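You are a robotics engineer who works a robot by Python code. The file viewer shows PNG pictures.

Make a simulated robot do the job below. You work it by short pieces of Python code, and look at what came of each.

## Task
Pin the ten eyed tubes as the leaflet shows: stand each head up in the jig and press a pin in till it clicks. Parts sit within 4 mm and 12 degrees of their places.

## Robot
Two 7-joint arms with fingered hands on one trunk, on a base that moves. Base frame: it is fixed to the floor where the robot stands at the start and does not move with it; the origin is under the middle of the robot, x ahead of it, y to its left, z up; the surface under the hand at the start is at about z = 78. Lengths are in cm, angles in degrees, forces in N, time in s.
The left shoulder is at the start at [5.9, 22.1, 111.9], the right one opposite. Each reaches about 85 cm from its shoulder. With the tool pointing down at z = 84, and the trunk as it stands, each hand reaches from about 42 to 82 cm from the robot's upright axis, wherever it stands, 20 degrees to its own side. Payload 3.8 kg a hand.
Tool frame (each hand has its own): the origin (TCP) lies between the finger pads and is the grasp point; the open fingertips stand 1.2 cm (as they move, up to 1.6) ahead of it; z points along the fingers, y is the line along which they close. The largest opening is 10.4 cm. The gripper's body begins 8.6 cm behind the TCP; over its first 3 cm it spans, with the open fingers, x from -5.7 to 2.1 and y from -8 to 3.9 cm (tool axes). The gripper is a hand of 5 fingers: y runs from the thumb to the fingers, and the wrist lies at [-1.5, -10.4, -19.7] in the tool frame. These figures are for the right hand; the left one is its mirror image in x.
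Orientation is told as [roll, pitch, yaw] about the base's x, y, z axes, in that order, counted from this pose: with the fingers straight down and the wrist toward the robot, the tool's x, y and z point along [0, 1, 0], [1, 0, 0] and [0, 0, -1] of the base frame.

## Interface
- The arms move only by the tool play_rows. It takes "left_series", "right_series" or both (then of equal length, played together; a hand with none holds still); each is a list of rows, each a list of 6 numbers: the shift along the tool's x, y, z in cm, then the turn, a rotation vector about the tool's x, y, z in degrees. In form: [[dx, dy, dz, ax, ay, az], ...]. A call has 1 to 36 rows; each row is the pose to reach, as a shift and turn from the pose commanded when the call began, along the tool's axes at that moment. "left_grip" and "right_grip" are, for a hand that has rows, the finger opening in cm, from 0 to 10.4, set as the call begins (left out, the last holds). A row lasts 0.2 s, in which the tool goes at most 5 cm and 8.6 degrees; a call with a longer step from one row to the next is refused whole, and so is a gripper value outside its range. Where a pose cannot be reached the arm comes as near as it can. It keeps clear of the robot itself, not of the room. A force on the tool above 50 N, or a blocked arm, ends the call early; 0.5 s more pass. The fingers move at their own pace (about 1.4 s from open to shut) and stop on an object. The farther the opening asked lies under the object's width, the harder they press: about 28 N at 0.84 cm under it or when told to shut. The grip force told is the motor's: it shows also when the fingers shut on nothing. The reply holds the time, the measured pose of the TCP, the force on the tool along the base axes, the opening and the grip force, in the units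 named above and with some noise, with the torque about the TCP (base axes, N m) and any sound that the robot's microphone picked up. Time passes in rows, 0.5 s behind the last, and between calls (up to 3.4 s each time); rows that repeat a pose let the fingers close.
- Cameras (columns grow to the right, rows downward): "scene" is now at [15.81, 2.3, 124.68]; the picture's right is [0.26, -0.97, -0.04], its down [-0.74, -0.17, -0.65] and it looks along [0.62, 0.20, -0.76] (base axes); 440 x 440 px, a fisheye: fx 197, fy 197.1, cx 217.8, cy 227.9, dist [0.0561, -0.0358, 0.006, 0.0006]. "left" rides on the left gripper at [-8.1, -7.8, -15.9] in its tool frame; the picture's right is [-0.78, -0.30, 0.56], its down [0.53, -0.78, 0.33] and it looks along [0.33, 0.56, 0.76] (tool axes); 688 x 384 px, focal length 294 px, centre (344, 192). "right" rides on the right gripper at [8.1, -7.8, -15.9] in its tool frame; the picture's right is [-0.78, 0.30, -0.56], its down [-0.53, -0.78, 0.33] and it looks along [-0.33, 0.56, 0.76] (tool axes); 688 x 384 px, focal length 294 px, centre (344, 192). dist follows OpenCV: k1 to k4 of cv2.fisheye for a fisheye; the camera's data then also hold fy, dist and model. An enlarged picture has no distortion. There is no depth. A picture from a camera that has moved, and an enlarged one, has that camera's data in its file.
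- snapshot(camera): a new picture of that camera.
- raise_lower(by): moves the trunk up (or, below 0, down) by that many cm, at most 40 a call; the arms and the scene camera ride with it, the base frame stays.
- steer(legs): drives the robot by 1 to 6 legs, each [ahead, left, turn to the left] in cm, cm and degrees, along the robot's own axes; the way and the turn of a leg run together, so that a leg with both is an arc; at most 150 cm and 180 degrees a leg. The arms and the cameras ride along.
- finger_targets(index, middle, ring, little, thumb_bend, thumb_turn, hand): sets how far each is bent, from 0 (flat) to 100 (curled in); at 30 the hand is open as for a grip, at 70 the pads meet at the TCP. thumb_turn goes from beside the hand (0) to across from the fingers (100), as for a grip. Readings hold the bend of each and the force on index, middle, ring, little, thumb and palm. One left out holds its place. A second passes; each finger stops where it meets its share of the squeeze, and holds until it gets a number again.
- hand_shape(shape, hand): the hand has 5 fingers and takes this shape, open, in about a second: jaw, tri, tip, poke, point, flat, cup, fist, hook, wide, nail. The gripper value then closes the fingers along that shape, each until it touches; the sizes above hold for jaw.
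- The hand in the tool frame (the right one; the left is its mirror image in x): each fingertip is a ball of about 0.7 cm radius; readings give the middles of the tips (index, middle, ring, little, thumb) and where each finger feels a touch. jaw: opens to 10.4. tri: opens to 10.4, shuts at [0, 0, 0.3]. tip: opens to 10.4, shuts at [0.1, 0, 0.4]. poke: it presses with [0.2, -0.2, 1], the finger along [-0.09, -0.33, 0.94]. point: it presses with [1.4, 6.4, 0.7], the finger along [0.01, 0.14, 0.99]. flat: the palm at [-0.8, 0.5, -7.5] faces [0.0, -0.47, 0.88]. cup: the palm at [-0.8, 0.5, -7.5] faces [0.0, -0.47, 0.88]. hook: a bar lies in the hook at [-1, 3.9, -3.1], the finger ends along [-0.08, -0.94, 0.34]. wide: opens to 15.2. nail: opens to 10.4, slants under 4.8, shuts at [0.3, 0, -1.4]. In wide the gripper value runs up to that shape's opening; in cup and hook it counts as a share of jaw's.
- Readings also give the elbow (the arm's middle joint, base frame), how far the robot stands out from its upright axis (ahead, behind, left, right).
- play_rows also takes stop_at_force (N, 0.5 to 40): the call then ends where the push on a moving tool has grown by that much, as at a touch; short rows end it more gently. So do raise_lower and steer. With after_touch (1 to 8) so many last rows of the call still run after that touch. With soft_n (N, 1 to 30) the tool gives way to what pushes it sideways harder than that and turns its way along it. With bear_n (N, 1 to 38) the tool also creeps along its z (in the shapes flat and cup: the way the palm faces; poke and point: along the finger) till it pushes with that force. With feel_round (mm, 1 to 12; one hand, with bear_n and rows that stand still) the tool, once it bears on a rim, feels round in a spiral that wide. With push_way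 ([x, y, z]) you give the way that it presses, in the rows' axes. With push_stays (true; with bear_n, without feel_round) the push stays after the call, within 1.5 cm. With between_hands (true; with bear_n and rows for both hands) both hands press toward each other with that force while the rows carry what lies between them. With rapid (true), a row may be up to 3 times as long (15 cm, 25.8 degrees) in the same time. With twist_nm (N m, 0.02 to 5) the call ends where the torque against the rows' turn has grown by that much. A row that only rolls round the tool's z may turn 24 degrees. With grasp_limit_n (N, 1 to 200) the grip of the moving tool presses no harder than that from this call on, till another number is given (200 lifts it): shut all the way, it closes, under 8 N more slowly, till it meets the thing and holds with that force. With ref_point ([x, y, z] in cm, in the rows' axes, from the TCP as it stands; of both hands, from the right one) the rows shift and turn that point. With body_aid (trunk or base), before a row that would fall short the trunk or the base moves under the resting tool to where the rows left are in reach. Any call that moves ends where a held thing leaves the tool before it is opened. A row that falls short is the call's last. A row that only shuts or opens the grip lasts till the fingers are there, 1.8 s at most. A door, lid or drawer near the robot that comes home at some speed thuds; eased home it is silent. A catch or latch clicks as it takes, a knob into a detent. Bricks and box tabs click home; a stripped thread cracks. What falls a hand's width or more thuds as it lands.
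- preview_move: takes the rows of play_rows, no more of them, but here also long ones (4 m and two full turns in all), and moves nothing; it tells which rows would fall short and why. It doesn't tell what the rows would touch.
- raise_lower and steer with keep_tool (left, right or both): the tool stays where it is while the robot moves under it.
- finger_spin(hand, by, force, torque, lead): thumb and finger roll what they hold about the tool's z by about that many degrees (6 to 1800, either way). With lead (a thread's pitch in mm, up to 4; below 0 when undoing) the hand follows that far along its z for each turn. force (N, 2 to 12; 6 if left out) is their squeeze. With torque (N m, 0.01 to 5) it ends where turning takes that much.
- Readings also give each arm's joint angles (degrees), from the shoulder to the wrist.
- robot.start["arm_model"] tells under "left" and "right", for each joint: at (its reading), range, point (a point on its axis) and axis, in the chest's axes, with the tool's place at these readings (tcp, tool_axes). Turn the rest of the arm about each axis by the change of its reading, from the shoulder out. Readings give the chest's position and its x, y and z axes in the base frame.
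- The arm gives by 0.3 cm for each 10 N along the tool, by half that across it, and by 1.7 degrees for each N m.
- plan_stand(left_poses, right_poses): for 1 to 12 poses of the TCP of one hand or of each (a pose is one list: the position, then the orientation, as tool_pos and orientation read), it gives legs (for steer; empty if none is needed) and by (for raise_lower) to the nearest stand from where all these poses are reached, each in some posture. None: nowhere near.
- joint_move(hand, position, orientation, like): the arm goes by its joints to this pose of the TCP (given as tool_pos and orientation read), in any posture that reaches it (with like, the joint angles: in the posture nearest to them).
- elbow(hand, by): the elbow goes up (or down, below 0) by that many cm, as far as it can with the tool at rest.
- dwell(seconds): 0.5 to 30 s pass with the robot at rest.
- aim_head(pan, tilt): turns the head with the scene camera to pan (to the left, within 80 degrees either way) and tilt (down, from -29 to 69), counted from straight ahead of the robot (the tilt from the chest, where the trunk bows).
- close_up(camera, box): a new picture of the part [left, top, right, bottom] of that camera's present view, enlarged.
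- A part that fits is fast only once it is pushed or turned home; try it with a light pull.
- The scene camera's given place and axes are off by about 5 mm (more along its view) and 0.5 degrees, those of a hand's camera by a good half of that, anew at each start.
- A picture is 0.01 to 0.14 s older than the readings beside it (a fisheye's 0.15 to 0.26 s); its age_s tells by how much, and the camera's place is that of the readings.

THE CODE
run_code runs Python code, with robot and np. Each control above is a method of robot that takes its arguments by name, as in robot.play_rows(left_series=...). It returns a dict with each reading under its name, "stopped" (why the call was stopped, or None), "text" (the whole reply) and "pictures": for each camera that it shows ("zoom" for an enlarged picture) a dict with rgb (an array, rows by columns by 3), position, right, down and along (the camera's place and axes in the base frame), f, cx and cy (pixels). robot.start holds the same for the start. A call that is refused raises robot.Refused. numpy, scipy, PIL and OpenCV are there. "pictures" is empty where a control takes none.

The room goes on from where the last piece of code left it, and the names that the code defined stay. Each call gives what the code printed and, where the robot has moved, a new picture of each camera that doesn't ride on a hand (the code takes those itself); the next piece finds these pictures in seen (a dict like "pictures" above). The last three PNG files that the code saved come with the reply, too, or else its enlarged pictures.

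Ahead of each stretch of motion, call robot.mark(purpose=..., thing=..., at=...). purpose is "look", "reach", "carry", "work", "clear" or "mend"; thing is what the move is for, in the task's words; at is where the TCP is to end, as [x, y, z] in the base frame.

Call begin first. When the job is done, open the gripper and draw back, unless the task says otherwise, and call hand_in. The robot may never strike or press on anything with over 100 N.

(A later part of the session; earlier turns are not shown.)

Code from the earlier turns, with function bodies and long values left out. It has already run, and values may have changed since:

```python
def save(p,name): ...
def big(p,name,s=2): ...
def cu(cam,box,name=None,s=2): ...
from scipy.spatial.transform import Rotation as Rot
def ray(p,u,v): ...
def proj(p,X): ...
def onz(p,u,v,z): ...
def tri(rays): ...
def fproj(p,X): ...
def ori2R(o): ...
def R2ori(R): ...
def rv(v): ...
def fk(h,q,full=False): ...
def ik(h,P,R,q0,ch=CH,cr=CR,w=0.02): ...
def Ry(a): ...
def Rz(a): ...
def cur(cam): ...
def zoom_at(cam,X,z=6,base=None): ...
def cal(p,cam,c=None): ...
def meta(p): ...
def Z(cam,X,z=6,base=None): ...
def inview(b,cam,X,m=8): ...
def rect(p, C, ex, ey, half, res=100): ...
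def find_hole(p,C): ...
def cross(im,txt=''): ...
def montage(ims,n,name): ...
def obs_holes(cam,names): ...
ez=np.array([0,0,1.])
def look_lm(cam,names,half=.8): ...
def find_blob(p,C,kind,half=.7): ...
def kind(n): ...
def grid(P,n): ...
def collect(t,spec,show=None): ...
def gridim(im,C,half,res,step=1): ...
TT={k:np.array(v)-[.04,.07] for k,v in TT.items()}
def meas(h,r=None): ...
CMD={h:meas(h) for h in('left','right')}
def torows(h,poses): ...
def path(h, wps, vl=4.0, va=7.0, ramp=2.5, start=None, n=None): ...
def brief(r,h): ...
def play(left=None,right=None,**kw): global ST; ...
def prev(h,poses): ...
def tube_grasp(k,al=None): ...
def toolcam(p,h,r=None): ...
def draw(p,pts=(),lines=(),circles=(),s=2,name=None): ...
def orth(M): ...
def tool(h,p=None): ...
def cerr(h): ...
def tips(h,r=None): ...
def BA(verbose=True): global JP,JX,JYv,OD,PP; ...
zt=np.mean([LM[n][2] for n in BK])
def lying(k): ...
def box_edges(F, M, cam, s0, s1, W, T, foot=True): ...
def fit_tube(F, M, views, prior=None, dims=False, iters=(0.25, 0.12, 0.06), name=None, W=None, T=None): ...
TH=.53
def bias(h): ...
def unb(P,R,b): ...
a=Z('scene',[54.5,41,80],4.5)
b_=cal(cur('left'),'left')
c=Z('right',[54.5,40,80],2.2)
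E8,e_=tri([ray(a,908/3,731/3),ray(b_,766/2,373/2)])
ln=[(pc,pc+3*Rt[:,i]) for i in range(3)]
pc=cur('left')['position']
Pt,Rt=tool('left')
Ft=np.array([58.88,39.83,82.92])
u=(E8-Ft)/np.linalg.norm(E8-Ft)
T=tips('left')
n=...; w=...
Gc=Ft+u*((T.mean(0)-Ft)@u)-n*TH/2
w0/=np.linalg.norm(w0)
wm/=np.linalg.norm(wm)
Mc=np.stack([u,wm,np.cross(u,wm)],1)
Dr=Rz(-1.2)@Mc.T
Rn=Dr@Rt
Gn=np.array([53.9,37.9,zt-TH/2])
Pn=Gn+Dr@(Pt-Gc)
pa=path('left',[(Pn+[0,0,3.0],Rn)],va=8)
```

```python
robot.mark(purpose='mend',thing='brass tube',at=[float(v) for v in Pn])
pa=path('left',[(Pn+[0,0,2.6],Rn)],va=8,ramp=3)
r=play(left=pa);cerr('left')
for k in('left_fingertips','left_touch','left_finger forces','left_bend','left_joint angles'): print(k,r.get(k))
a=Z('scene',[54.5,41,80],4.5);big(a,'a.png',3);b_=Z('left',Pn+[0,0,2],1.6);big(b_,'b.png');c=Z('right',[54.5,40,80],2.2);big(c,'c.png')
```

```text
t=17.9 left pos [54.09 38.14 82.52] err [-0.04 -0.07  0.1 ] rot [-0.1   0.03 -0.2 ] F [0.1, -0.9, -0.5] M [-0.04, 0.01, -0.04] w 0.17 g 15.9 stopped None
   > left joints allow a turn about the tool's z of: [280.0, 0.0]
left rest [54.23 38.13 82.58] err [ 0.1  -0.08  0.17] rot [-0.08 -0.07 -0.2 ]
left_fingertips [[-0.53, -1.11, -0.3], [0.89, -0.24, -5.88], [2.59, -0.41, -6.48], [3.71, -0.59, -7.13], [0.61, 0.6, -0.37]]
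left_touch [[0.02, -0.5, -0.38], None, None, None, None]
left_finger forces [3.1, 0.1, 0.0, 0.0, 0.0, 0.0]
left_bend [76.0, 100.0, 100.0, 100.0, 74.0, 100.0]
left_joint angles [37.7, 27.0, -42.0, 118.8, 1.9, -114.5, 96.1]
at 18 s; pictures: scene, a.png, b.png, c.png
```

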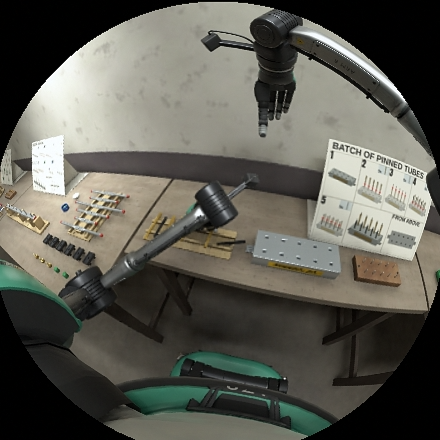

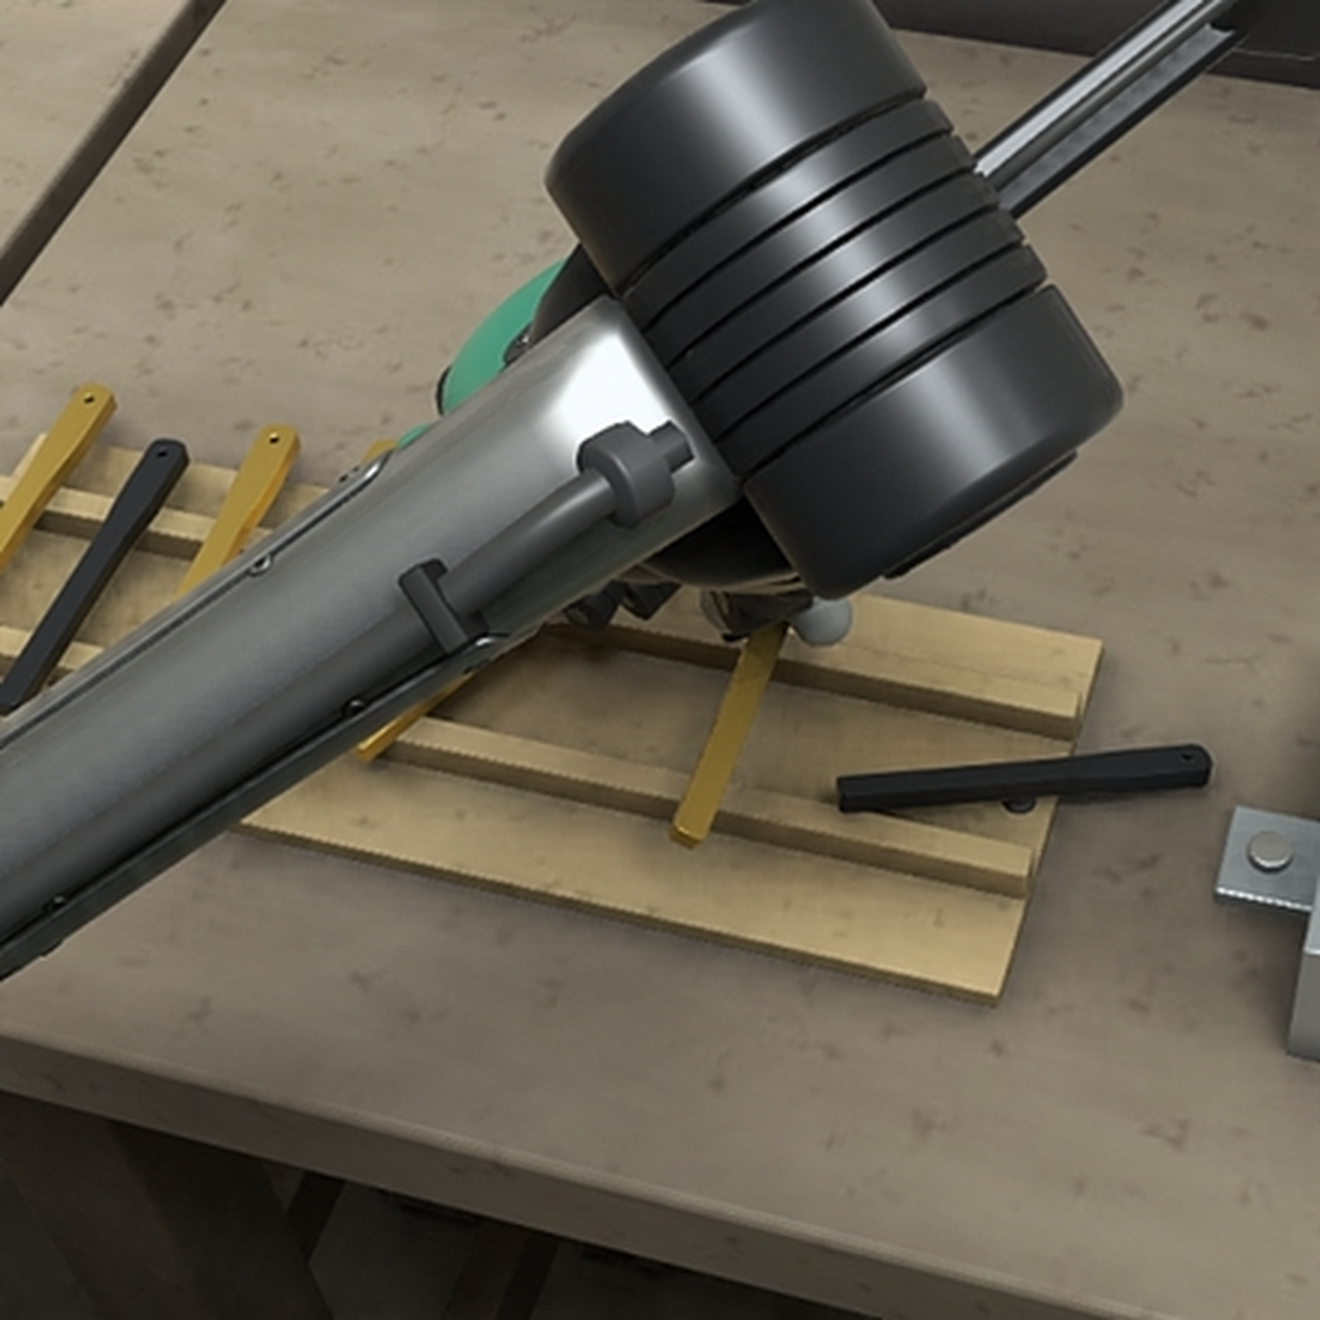

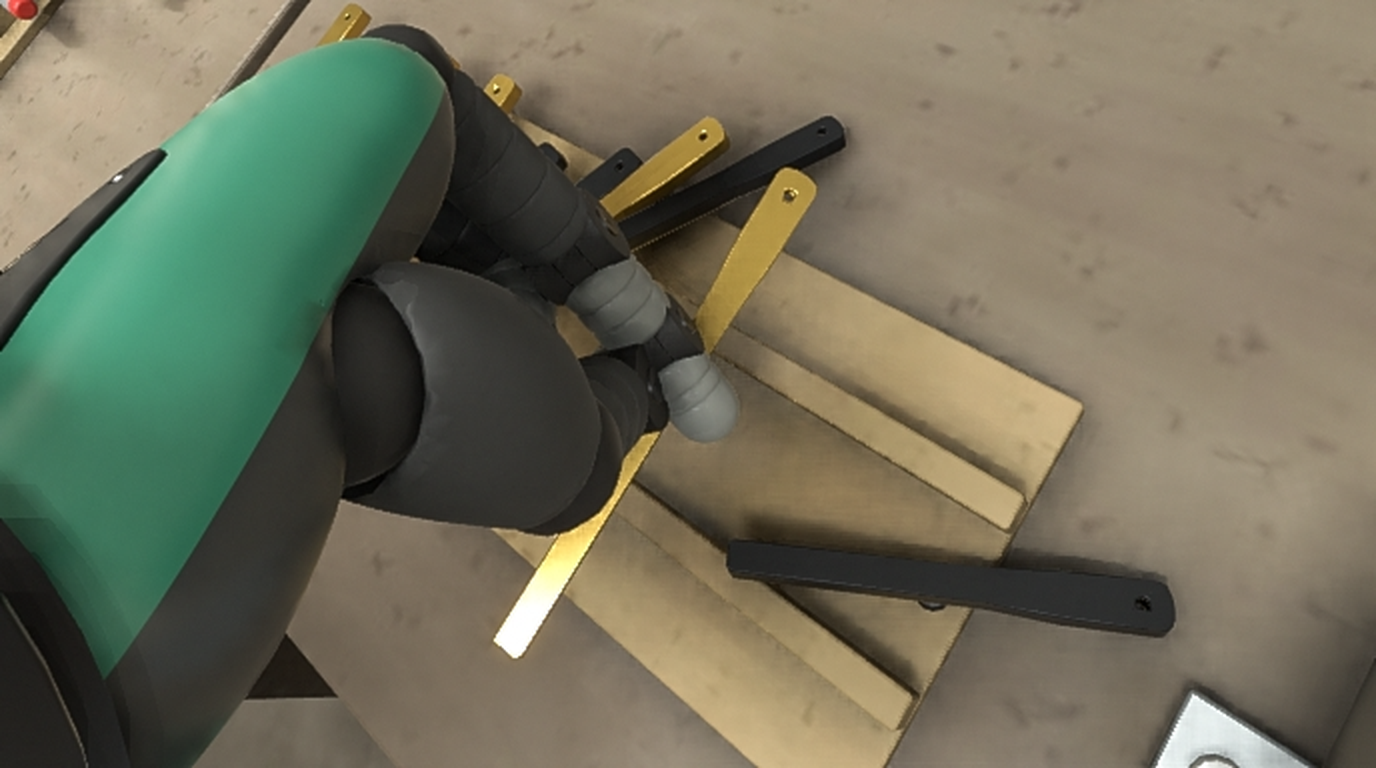

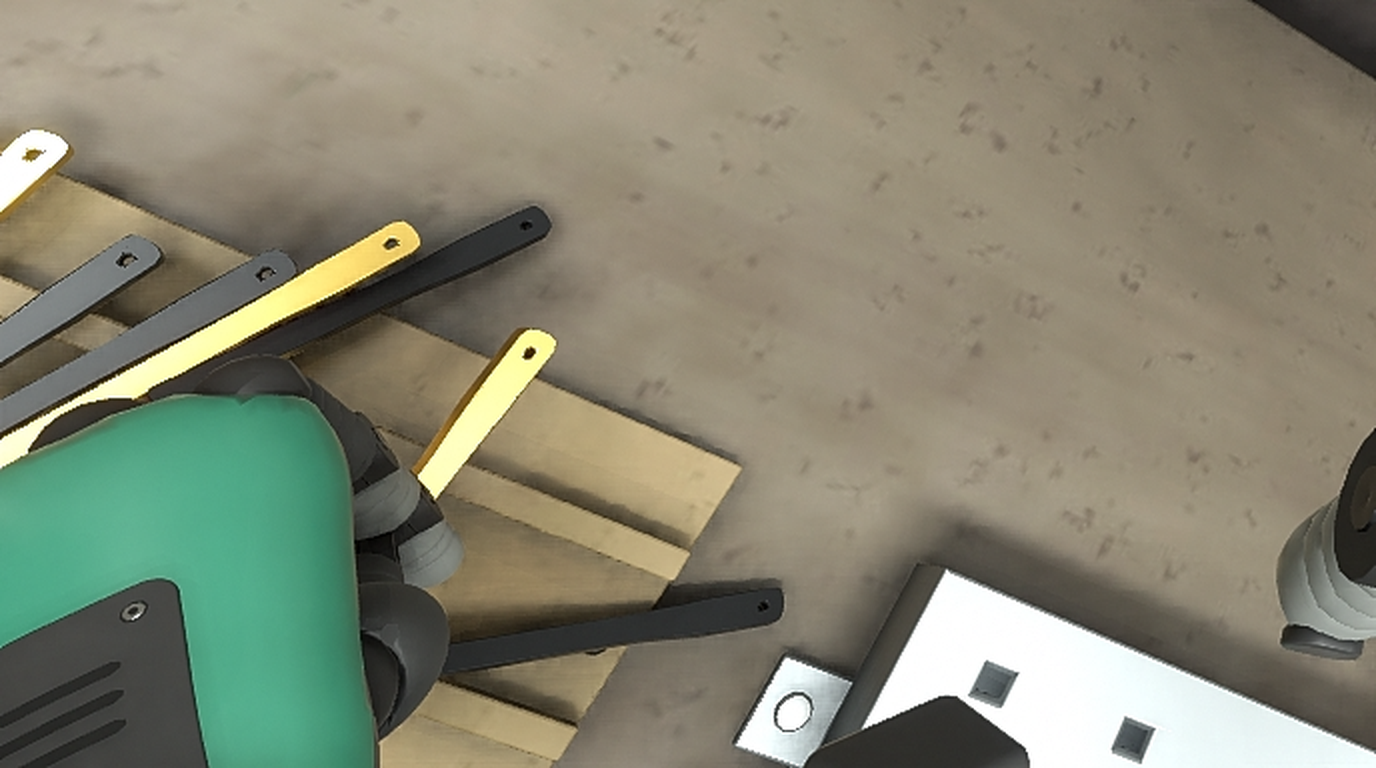

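```python
E8,e_=tri([ray(b_,789/2,195/2),ray(c,529/2,353/2)]);print('eye8',E8,e_)
F8,e_=tri([ray(b_,506/2,648/2),ray(a,685/3,829/3)]);print('foot8',F8,e_,np.linalg.norm(E8-F8))
print('eye7',tri([ray(b_,823/2,131/2),ray(c,526/2,225/2)]))
print('eye6',tri([ray(b_,704/2,135/2),ray(c,391/2,243/2)]))
print('eye5',tri([ray(b_,620/2,165/2),ray(c,265/2,273/2)]))
print('eye9',tri([ray(b_,1143/2,603/2),ray(c,763/2,606/2),ray(a,1187/3,757/3)]))
print(tips('left'))
Pc,Rc=CMD['left'];pa=path('left',[(Pc+[0,0,-2.7],Rc)],vl=1.2);prev('left',pa)
```

```text
eye8 [58.55 37.91 83.03] [0.02, 0.02]
foot8 [47.94 38.22 82.88] [0.144, 0.144] 10.60829513101055
eye7 (array([61.71, 40.27, 78.79]), [0.048, 0.048])
eye6 (array([59.85, 42.42, 80.27]), [0.047, 0.047])
eye5 (array([58.14, 44.18, 80.28]), [0.043, 0.043])
eye9 (array([55.19, 29.13, 78.86]), [0.072, 0.021, 0.079])
[[53.97 36.96 83.  ]
 [54.03 39.01 82.82]]
5 every row is in reach
left fingertips at the last pose, as now bent (base frame): [[53.8, 37.1, 80.1], [52.4, 39.3, 85.3], [50.9, 40.1, 85.6], [49.8, 40.7, 86.0], [53.9, 39.1, 79.9]]
at 18 s; pictures: scene
```

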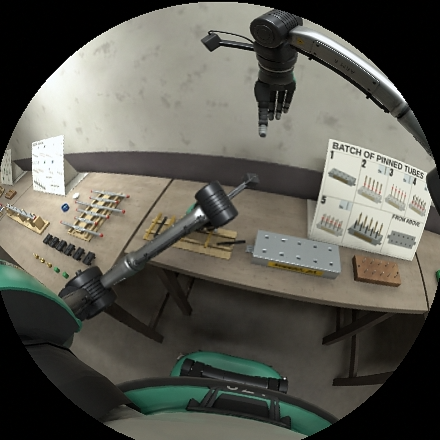

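```python
pa=path('left',[(Pc+[0,0,-2.65],Rc)],vl=1.2)
r=play(left=pa,stop_at_force=3);cerr('left')
for k in('left_fingertips','left_touch','left_finger forces','left_bend'): print(k,r.get(k))
r=robot.finger_targets(index=80,thumb_bend=77,hand='left');ST=r;brief(r,'left')
for k in('left_fingertips','left_touch','left_finger forces','left_bend'): print(k,r.get(k))
a=Z('scene',[54.5,41,80],4.5);big(a,'a.png',2);b_=Z('left',Pn,1.6);big(b_,'b.png');c=Z('right',[54.5,40,80],2.2);big(c,'c.png')
```

```text
t=19.6 left pos [54.12 38.2  79.77] err [-0.01 -0.01  0.  ] rot [-0.32  0.06 -0.19] F [-0.2, -0.2, 2.4] M [0.02, 0.01, -0.03] w 0.18 g 15.9 stopped None
   > left joints allow a turn about the tool's z of: [280.0, 0.0]
left rest [54.13 38.12 79.85] err [-0.   -0.09  0.09] rot [-0.14 -0.18 -0.25]
left_fingertips [[-0.52, -1.23, -0.36], [0.89, -0.24, -5.88], [2.59, -0.41, -6.48], [3.71, -0.59, -7.13], [0.61, 0.6, -0.37]]
left_touch [[-0.11, -0.49, -0.38], None, None, None, None]
left_finger forces [3.8, 0.0, 0.0, 0.0, 0.1, 0.0]
left_bend [76.0, 100.0, 100.0, 100.0, 74.0, 100.0]
t=20.4 left pos [54.09 38.08 79.79] err [-0.04 -0.13  0.02] rot [-0.32  0.06 -0.19] F [-0.8, -1.1, 2.3] M [-0.01, -0.02, -0.02] w 0.52 g 3.3 stopped None
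   > left_mean force: [-0.47, -0.7, 2.47]
   > right_mean force: [0.37, -0.09, 0.1]
left_fingertips [[-0.51, -1.08, -0.45], [0.89, -0.24, -5.88], [2.59, -0.41, -6.48], [3.71, -0.59, -7.13], [0.54, 0.78, -0.33]]
left_touch [[-0.14, -0.39, -0.41], None, None, None, None]
left_finger forces [6.7, 0.0, 0.0, 0.1, 0.1, 0.0]
left_bend [76.0, 100.0, 100.0, 100.0, 75.0, 100.0]
at 20 s; pictures: scene, a.png, b.png, c.png
```

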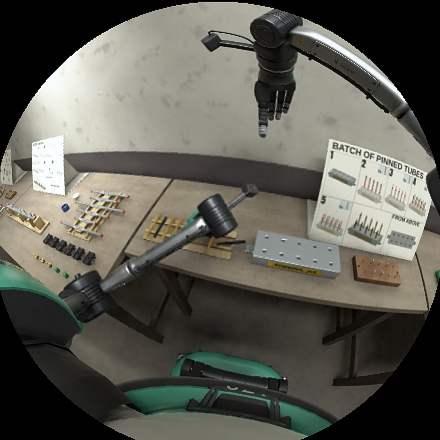

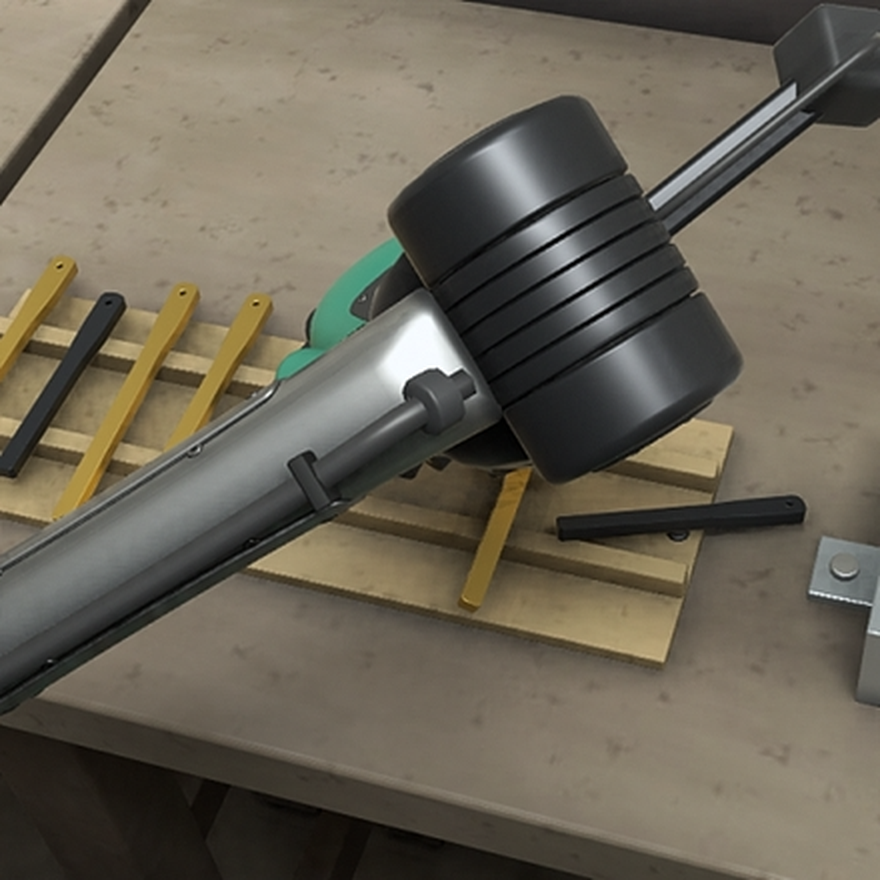

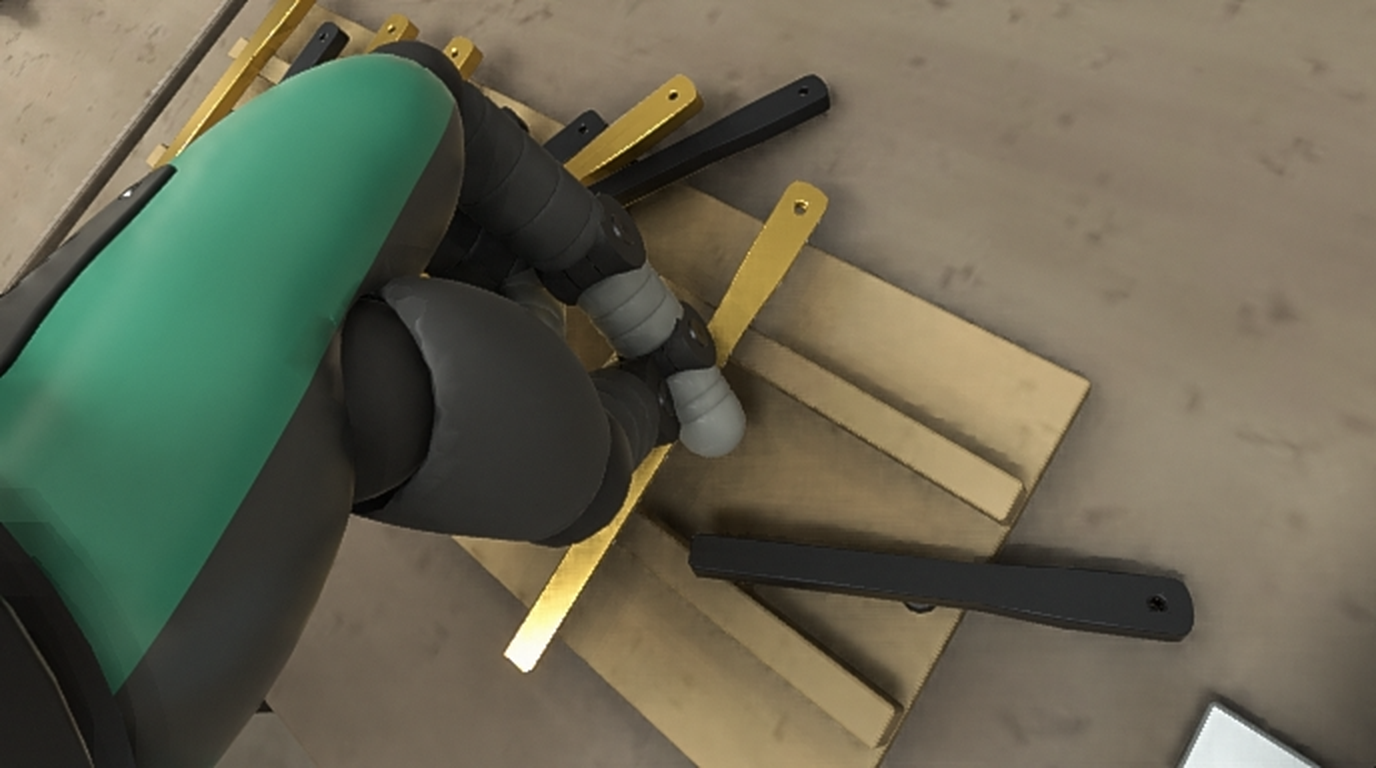

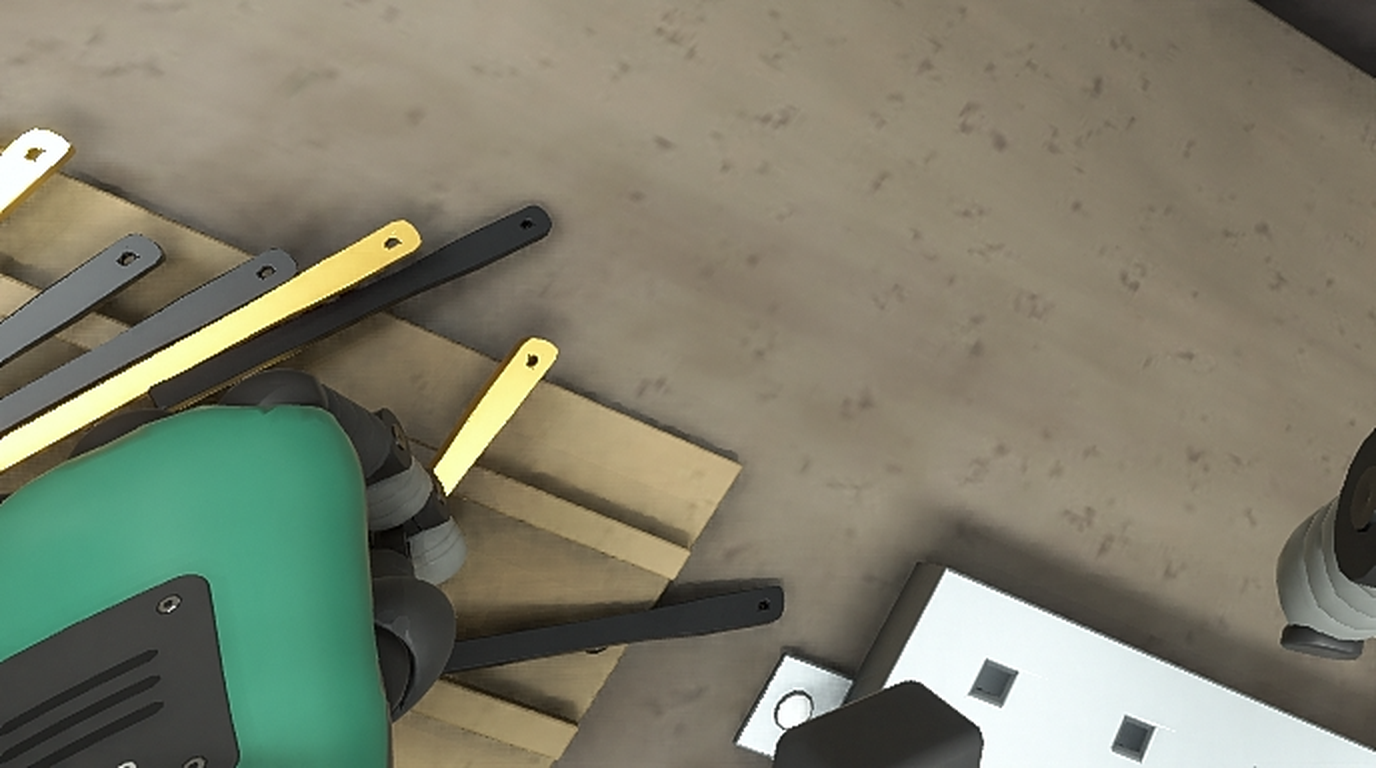

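```python
r=robot.finger_targets(thumb_bend=85,hand='left');ST=r;brief(r,'left')
for k in('left_fingertips','left_touch','left_finger forces','left_bend'): print(k,r.get(k))
T=tips('left');print(T)
draw(Z('left',T.mean(0),3),circles=[(t,.7) for t in T],name='b.png')
draw(Z('right',T.mean(0),6),circles=[(t,.7) for t in T],name='c.png');
```

```text
t=21.3 left pos [54.12 38.09 79.75] err [-0.01 -0.12 -0.02] rot [-0.26  0.14 -0.2 ] F [-0.5, -0.3, 1.6] M [0.03, 0.02, 0.0] w 0.59 g 0.1 stopped None
   > left_mean force: [-0.59, -1.03, 1.84]
   > right_mean force: [0.1, 0.02, -0.06]
left_fingertips [[-0.5, -0.9, -0.56], [0.9, -0.16, -5.93], [2.59, -0.41, -6.48], [3.71, -0.59, -7.13], [0.32, 0.95, -0.59]]
left_touch None
left_finger forces [0.0, 0.0, 0.0, 0.0, 0.1, 0.0]
left_bend [76.0, 100.0, 100.0, 100.0, 77.0, 100.0]
[[53.88 37.18 80.53]
 [54.29 39.15 80.36]]
at 22 s; pictures: scene, b.png, c.png
```

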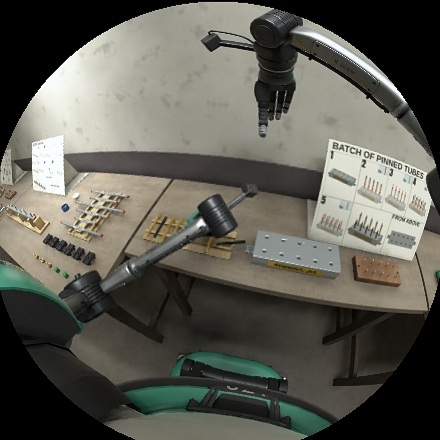

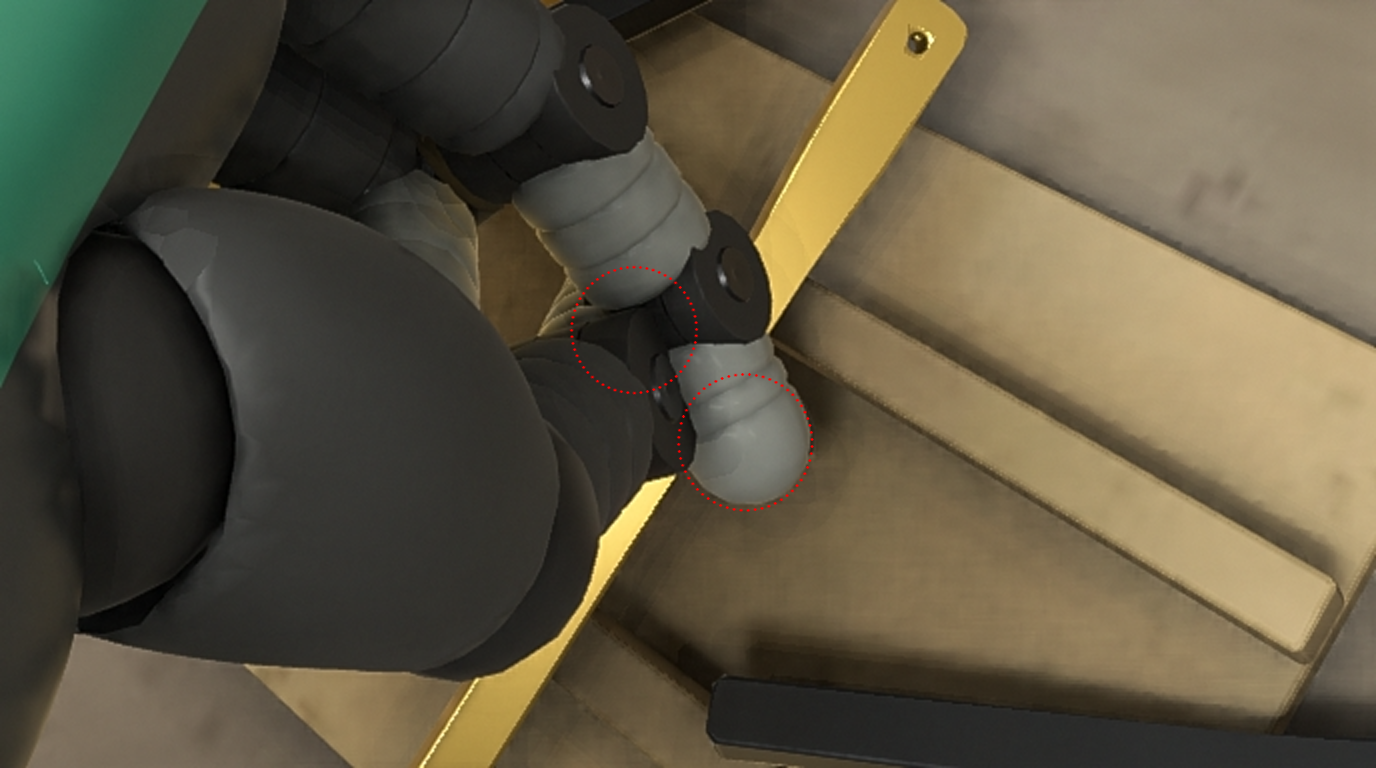

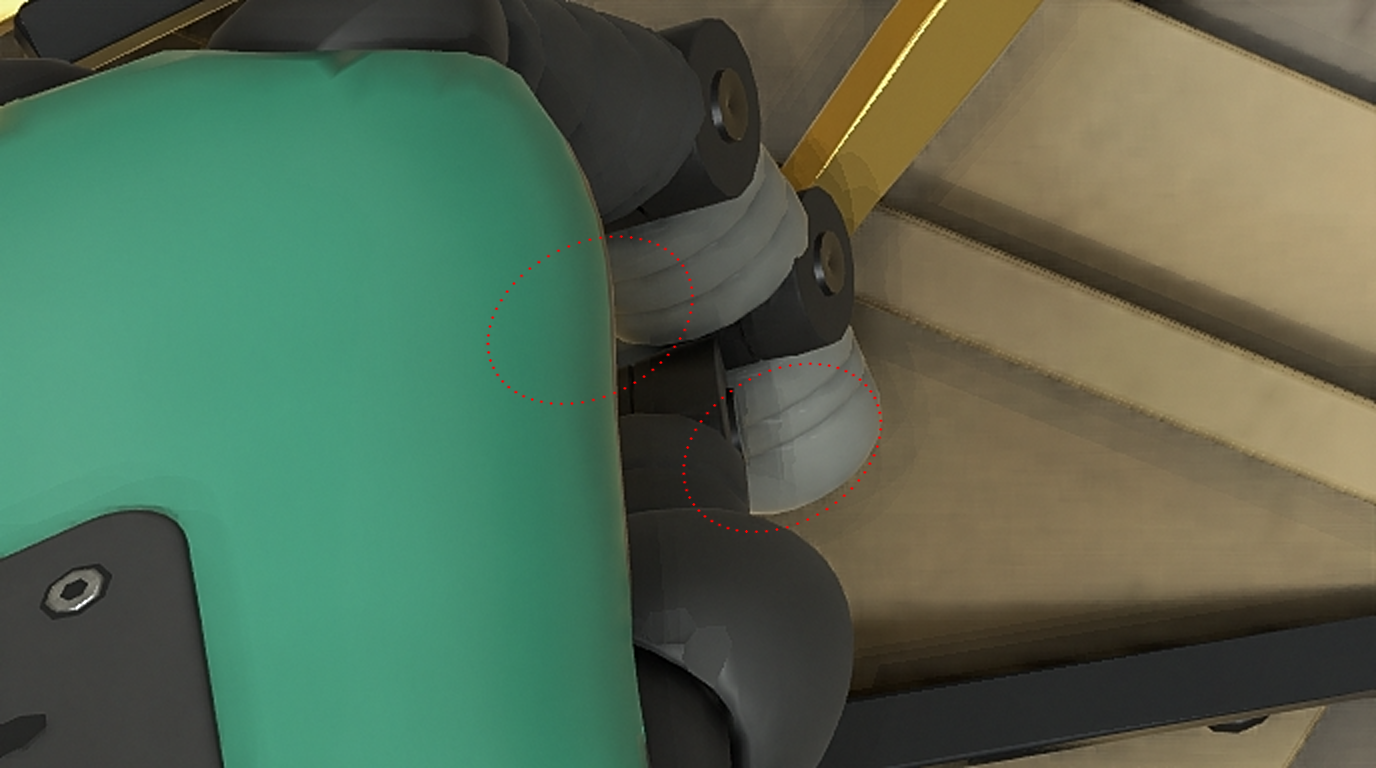

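```python
Pc,Rc=CMD['left']
robot.mark(purpose='mend',thing='brass tube',at=[float(v) for v in Pc+[0,0,1.4]])
r=play(left=path('left',[(Pc+[0,0,1.4],Rc)],vl=.6))
for k in('left_fingertips','left_touch','left_finger forces','left_bend'): print(k,r.get(k))
b_=Z('left',Pn,1.6);big(b_,'b.png');c=Z('right',[54.5,40,80],2.2);big(c,'c.png')
```

```text
t=23.0 left pos [54.1  38.24 81.04] err [-0.03  0.03 -0.13] rot [-0.1   0.03 -0.2 ] F [0.8, -0.3, 0.2] M [0.01, -0.04, 0.0] w 0.63 g 0.1 stopped None
   > left joints allow a turn about the tool's z of: [280.0, 0.0]
left_fingertips [[-0.48, -0.84, -0.51], [0.93, -0.06, -5.81], [2.59, -0.41, -6.48], [3.71, -0.59, -7.13], [0.2, 1.2, -0.71]]
left_touch None
left_finger forces [0.0, 0.0, 0.0, 0.0, 0.0, 0.0]
left_bend [76.0, 100.0, 100.0, 100.0, 82.0, 100.0]
at 23 s; pictures: scene, b.png, c.png
```

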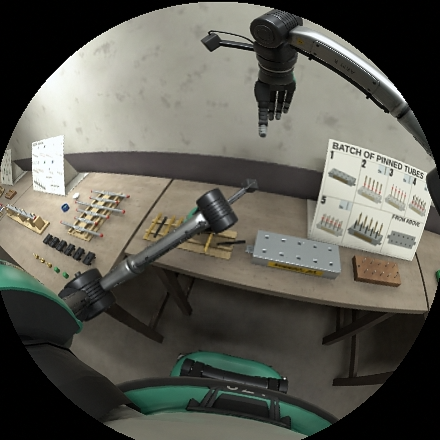

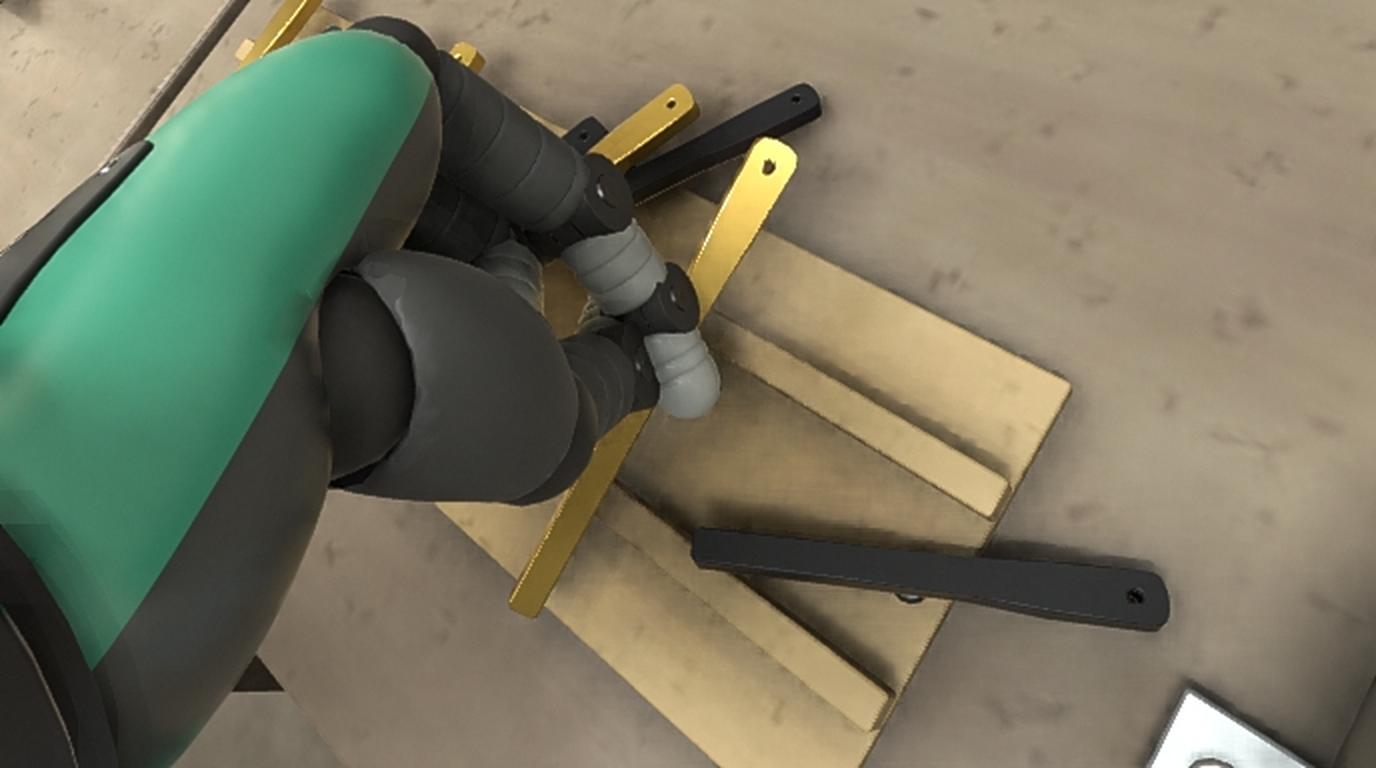

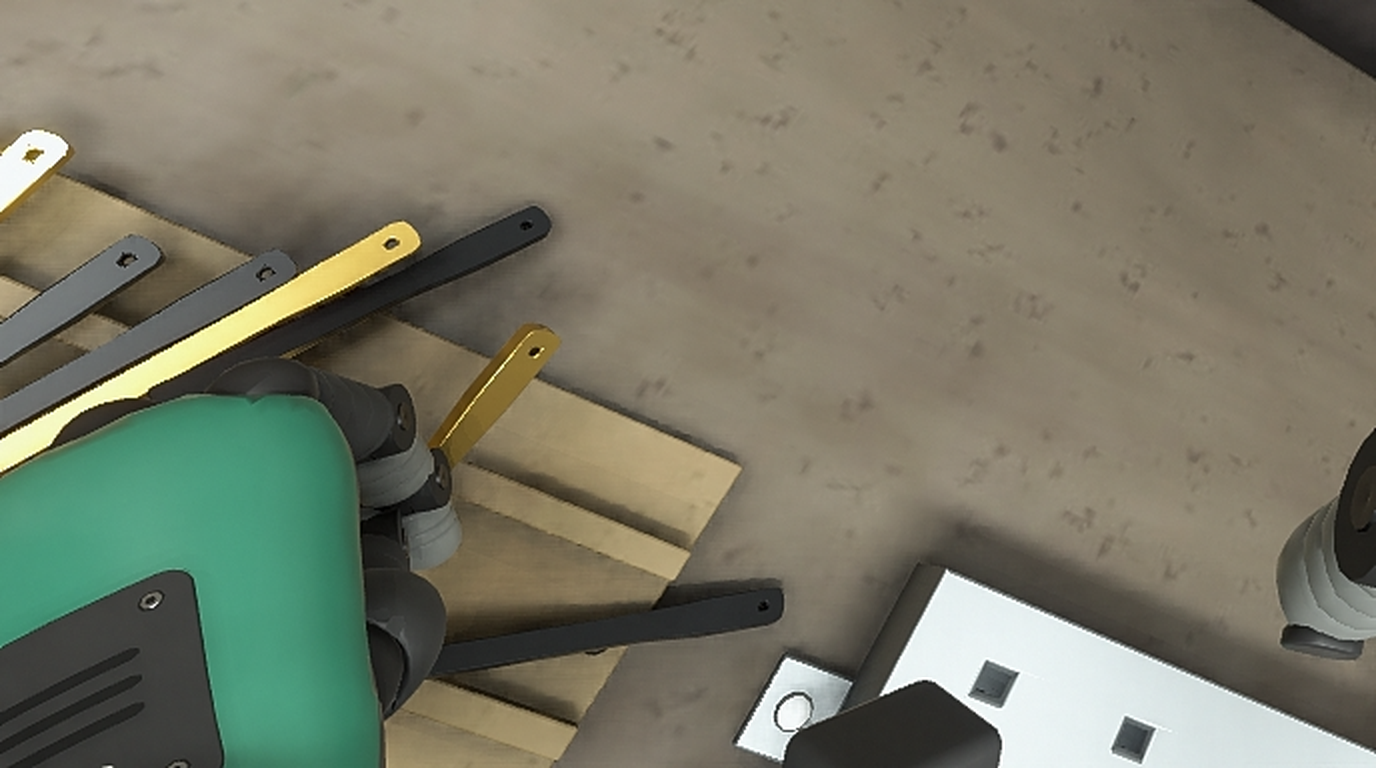

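```python
E8,e_=tri([ray(b_,769/2,166/2),ray(c,535/2,351/2)]);print('eye8',E8,e_)
a=Z('scene',[52,38,80],9);big(a,'a.png',2)
for z in (79.5,80,80.4,80.8,81.2,81.6):
    Fp=onz(b_,523/2,610/2,z);print(z,Fp,np.linalg.norm(Fp-E8),proj(a,Fp)*2)
T=tips('left');print(T)
draw(Z('left',T.mean(0),4),circles=[(t,.7) for t in T],name='b.png')
draw(Z('right',T.mean(0),6),circles=[(t,.7) for t in T],name='c.png');
```

```text
eye8 [58.65 37.86 82.58] [0.005, 0.005]
79.5 [48.11 38.94 79.5 ] 11.031588731065051 [322.48 627.37]
80 [48.25 38.68 80.  ] 10.740523347621709 [337.11 606.25]
80.4 [48.37 38.48 80.4 ] 10.524885480775772 [348.94 589.15]
80.8 [48.48 38.27 80.8 ] 10.325592562277212 [360.9  571.89]
81.2 [48.6  38.07 81.2 ] 10.143608032496934 [372.97 554.44]
81.6 [48.71 37.86 81.6 ] 9.979878799253541 [385.18 536.82]
[[54.05 37.26 81.9 ]
 [54.65 39.33 81.91]]
at 23 s; pictures: a.png, b.png, c.png
```

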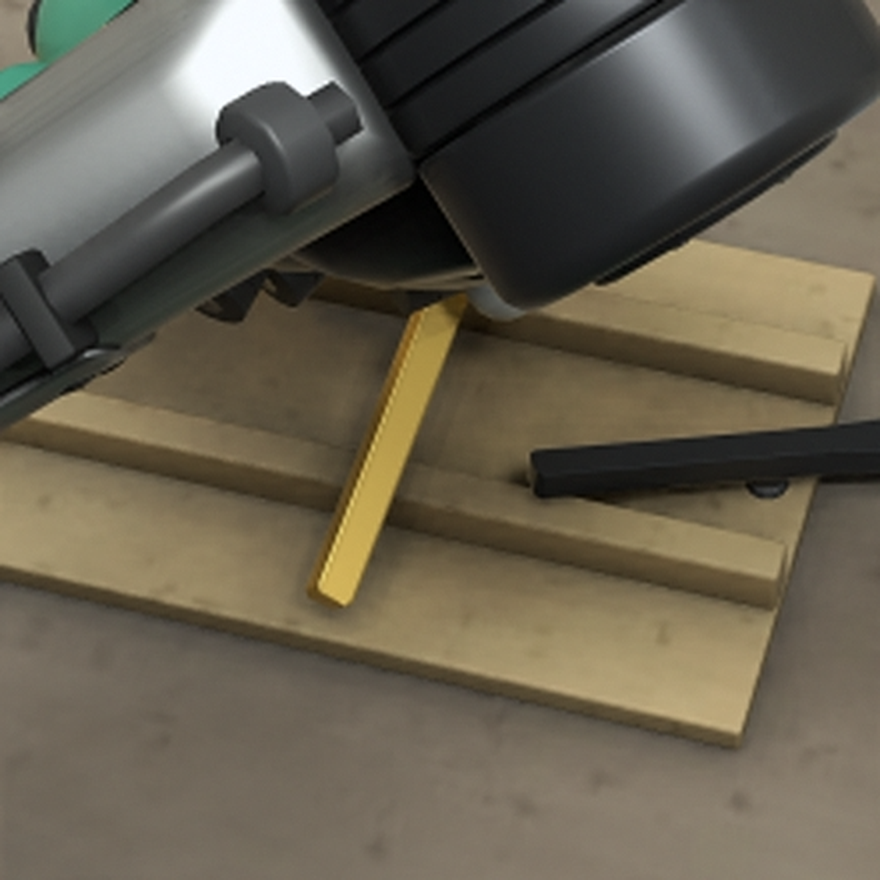

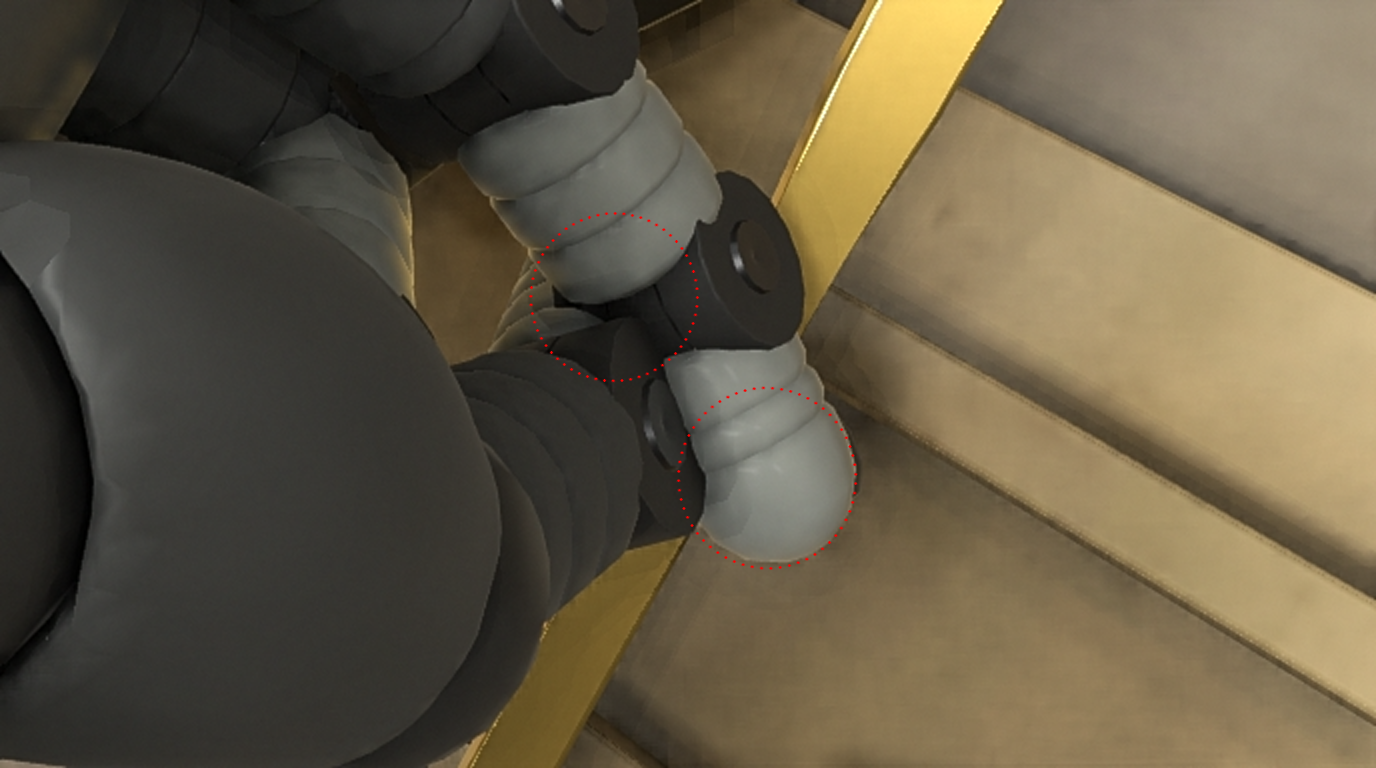

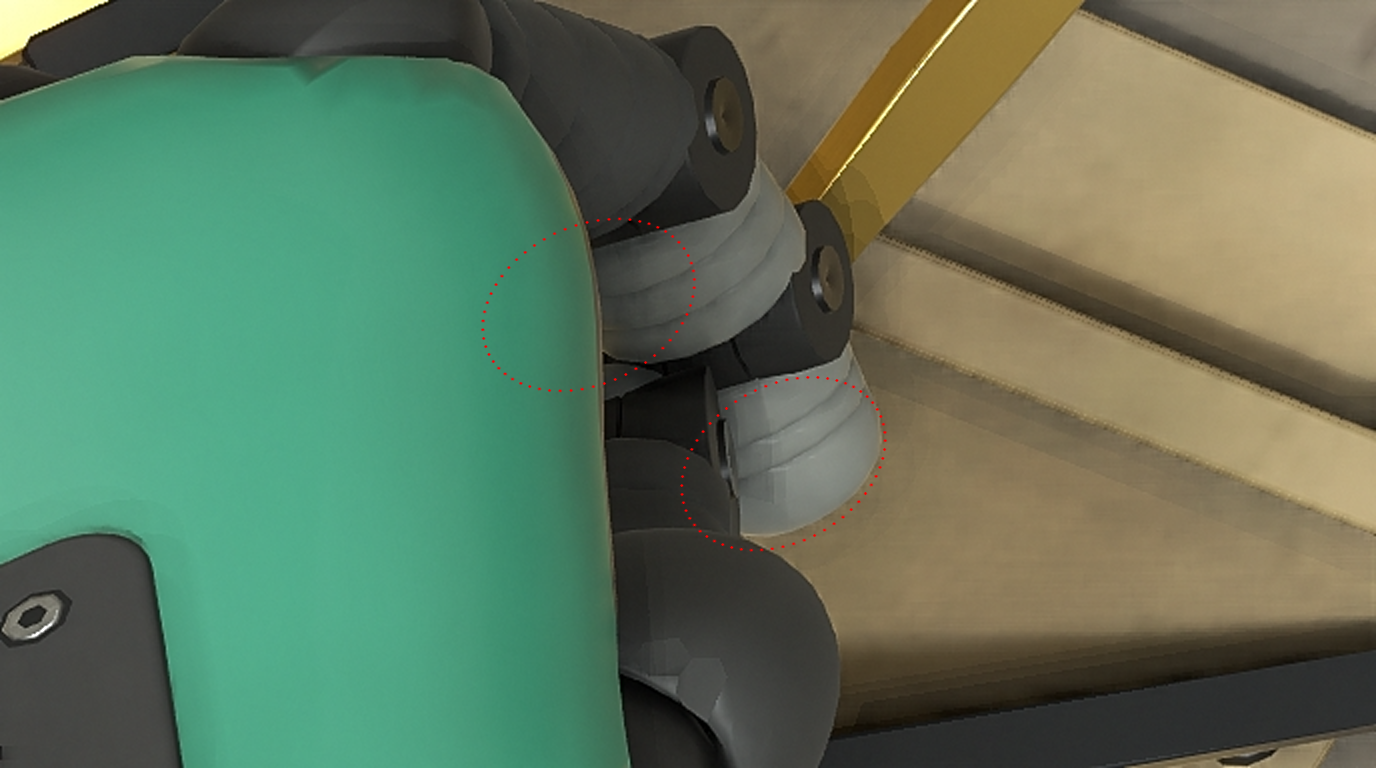

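```python
Pc,Rc=CMD['left']
robot.mark(purpose='mend',thing='brass tube',at=[float(v) for v in Pc+[0,0,-1.0]])
r=play(left=path('left',[(Pc+[0,0,-1.0],Rc)],vl=.6))
r=robot.finger_targets(index=88,hand='left');ST=r;brief(r,'left')
for k in('left_fingertips','left_touch','left_finger forces','left_bend'): print(k,r.get(k))
T=tips('left');print(T)
b_=Z('left',Pn,1.6);big(b_,'b.png');c=Z('right',[54.5,40,80],2.2);big(c,'c.png')
```

```text
t=24.1 left pos [54.07 38.18 80.2 ] err [-0.06 -0.03  0.03] rot [-0.18  0.08 -0.2 ] F [-0.2, 0.3, -0.2] M [-0.02, -0.02, -0.02] w 0.63 g 0.1 stopped None
   > left joints allow a turn about the tool's z of: [280.0, 0.0]
t=25.4 left pos [54.07 38.19 80.22] err [-0.06 -0.02  0.05] rot [-0.18  0.08 -0.2 ] F [-0.2, 0.5, 0.0] M [0.0, 0.0, 0.02] w 0.84 g 0.0 stopped None
   > left_mean force: [0.17, 0.21, -0.1]
   > right_mean force: [0.12, -0.05, -0.02]
left_fingertips [[-0.48, -0.93, -0.99], [0.93, -0.06, -5.81], [2.59, -0.41, -6.48], [3.71, -0.59, -7.13], [0.31, 1.09, -0.57]]
left_touch None
left_finger forces [0.0, 0.0, 0.1, 0.0, 0.0, 0.0]
left_bend [78.0, 100.0, 100.0, 100.0, 82.0, 100.0]
[[53.93 37.34 81.3 ]
 [54.53 39.38 80.69]]
at 25 s; pictures: scene, b.png, c.png
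```

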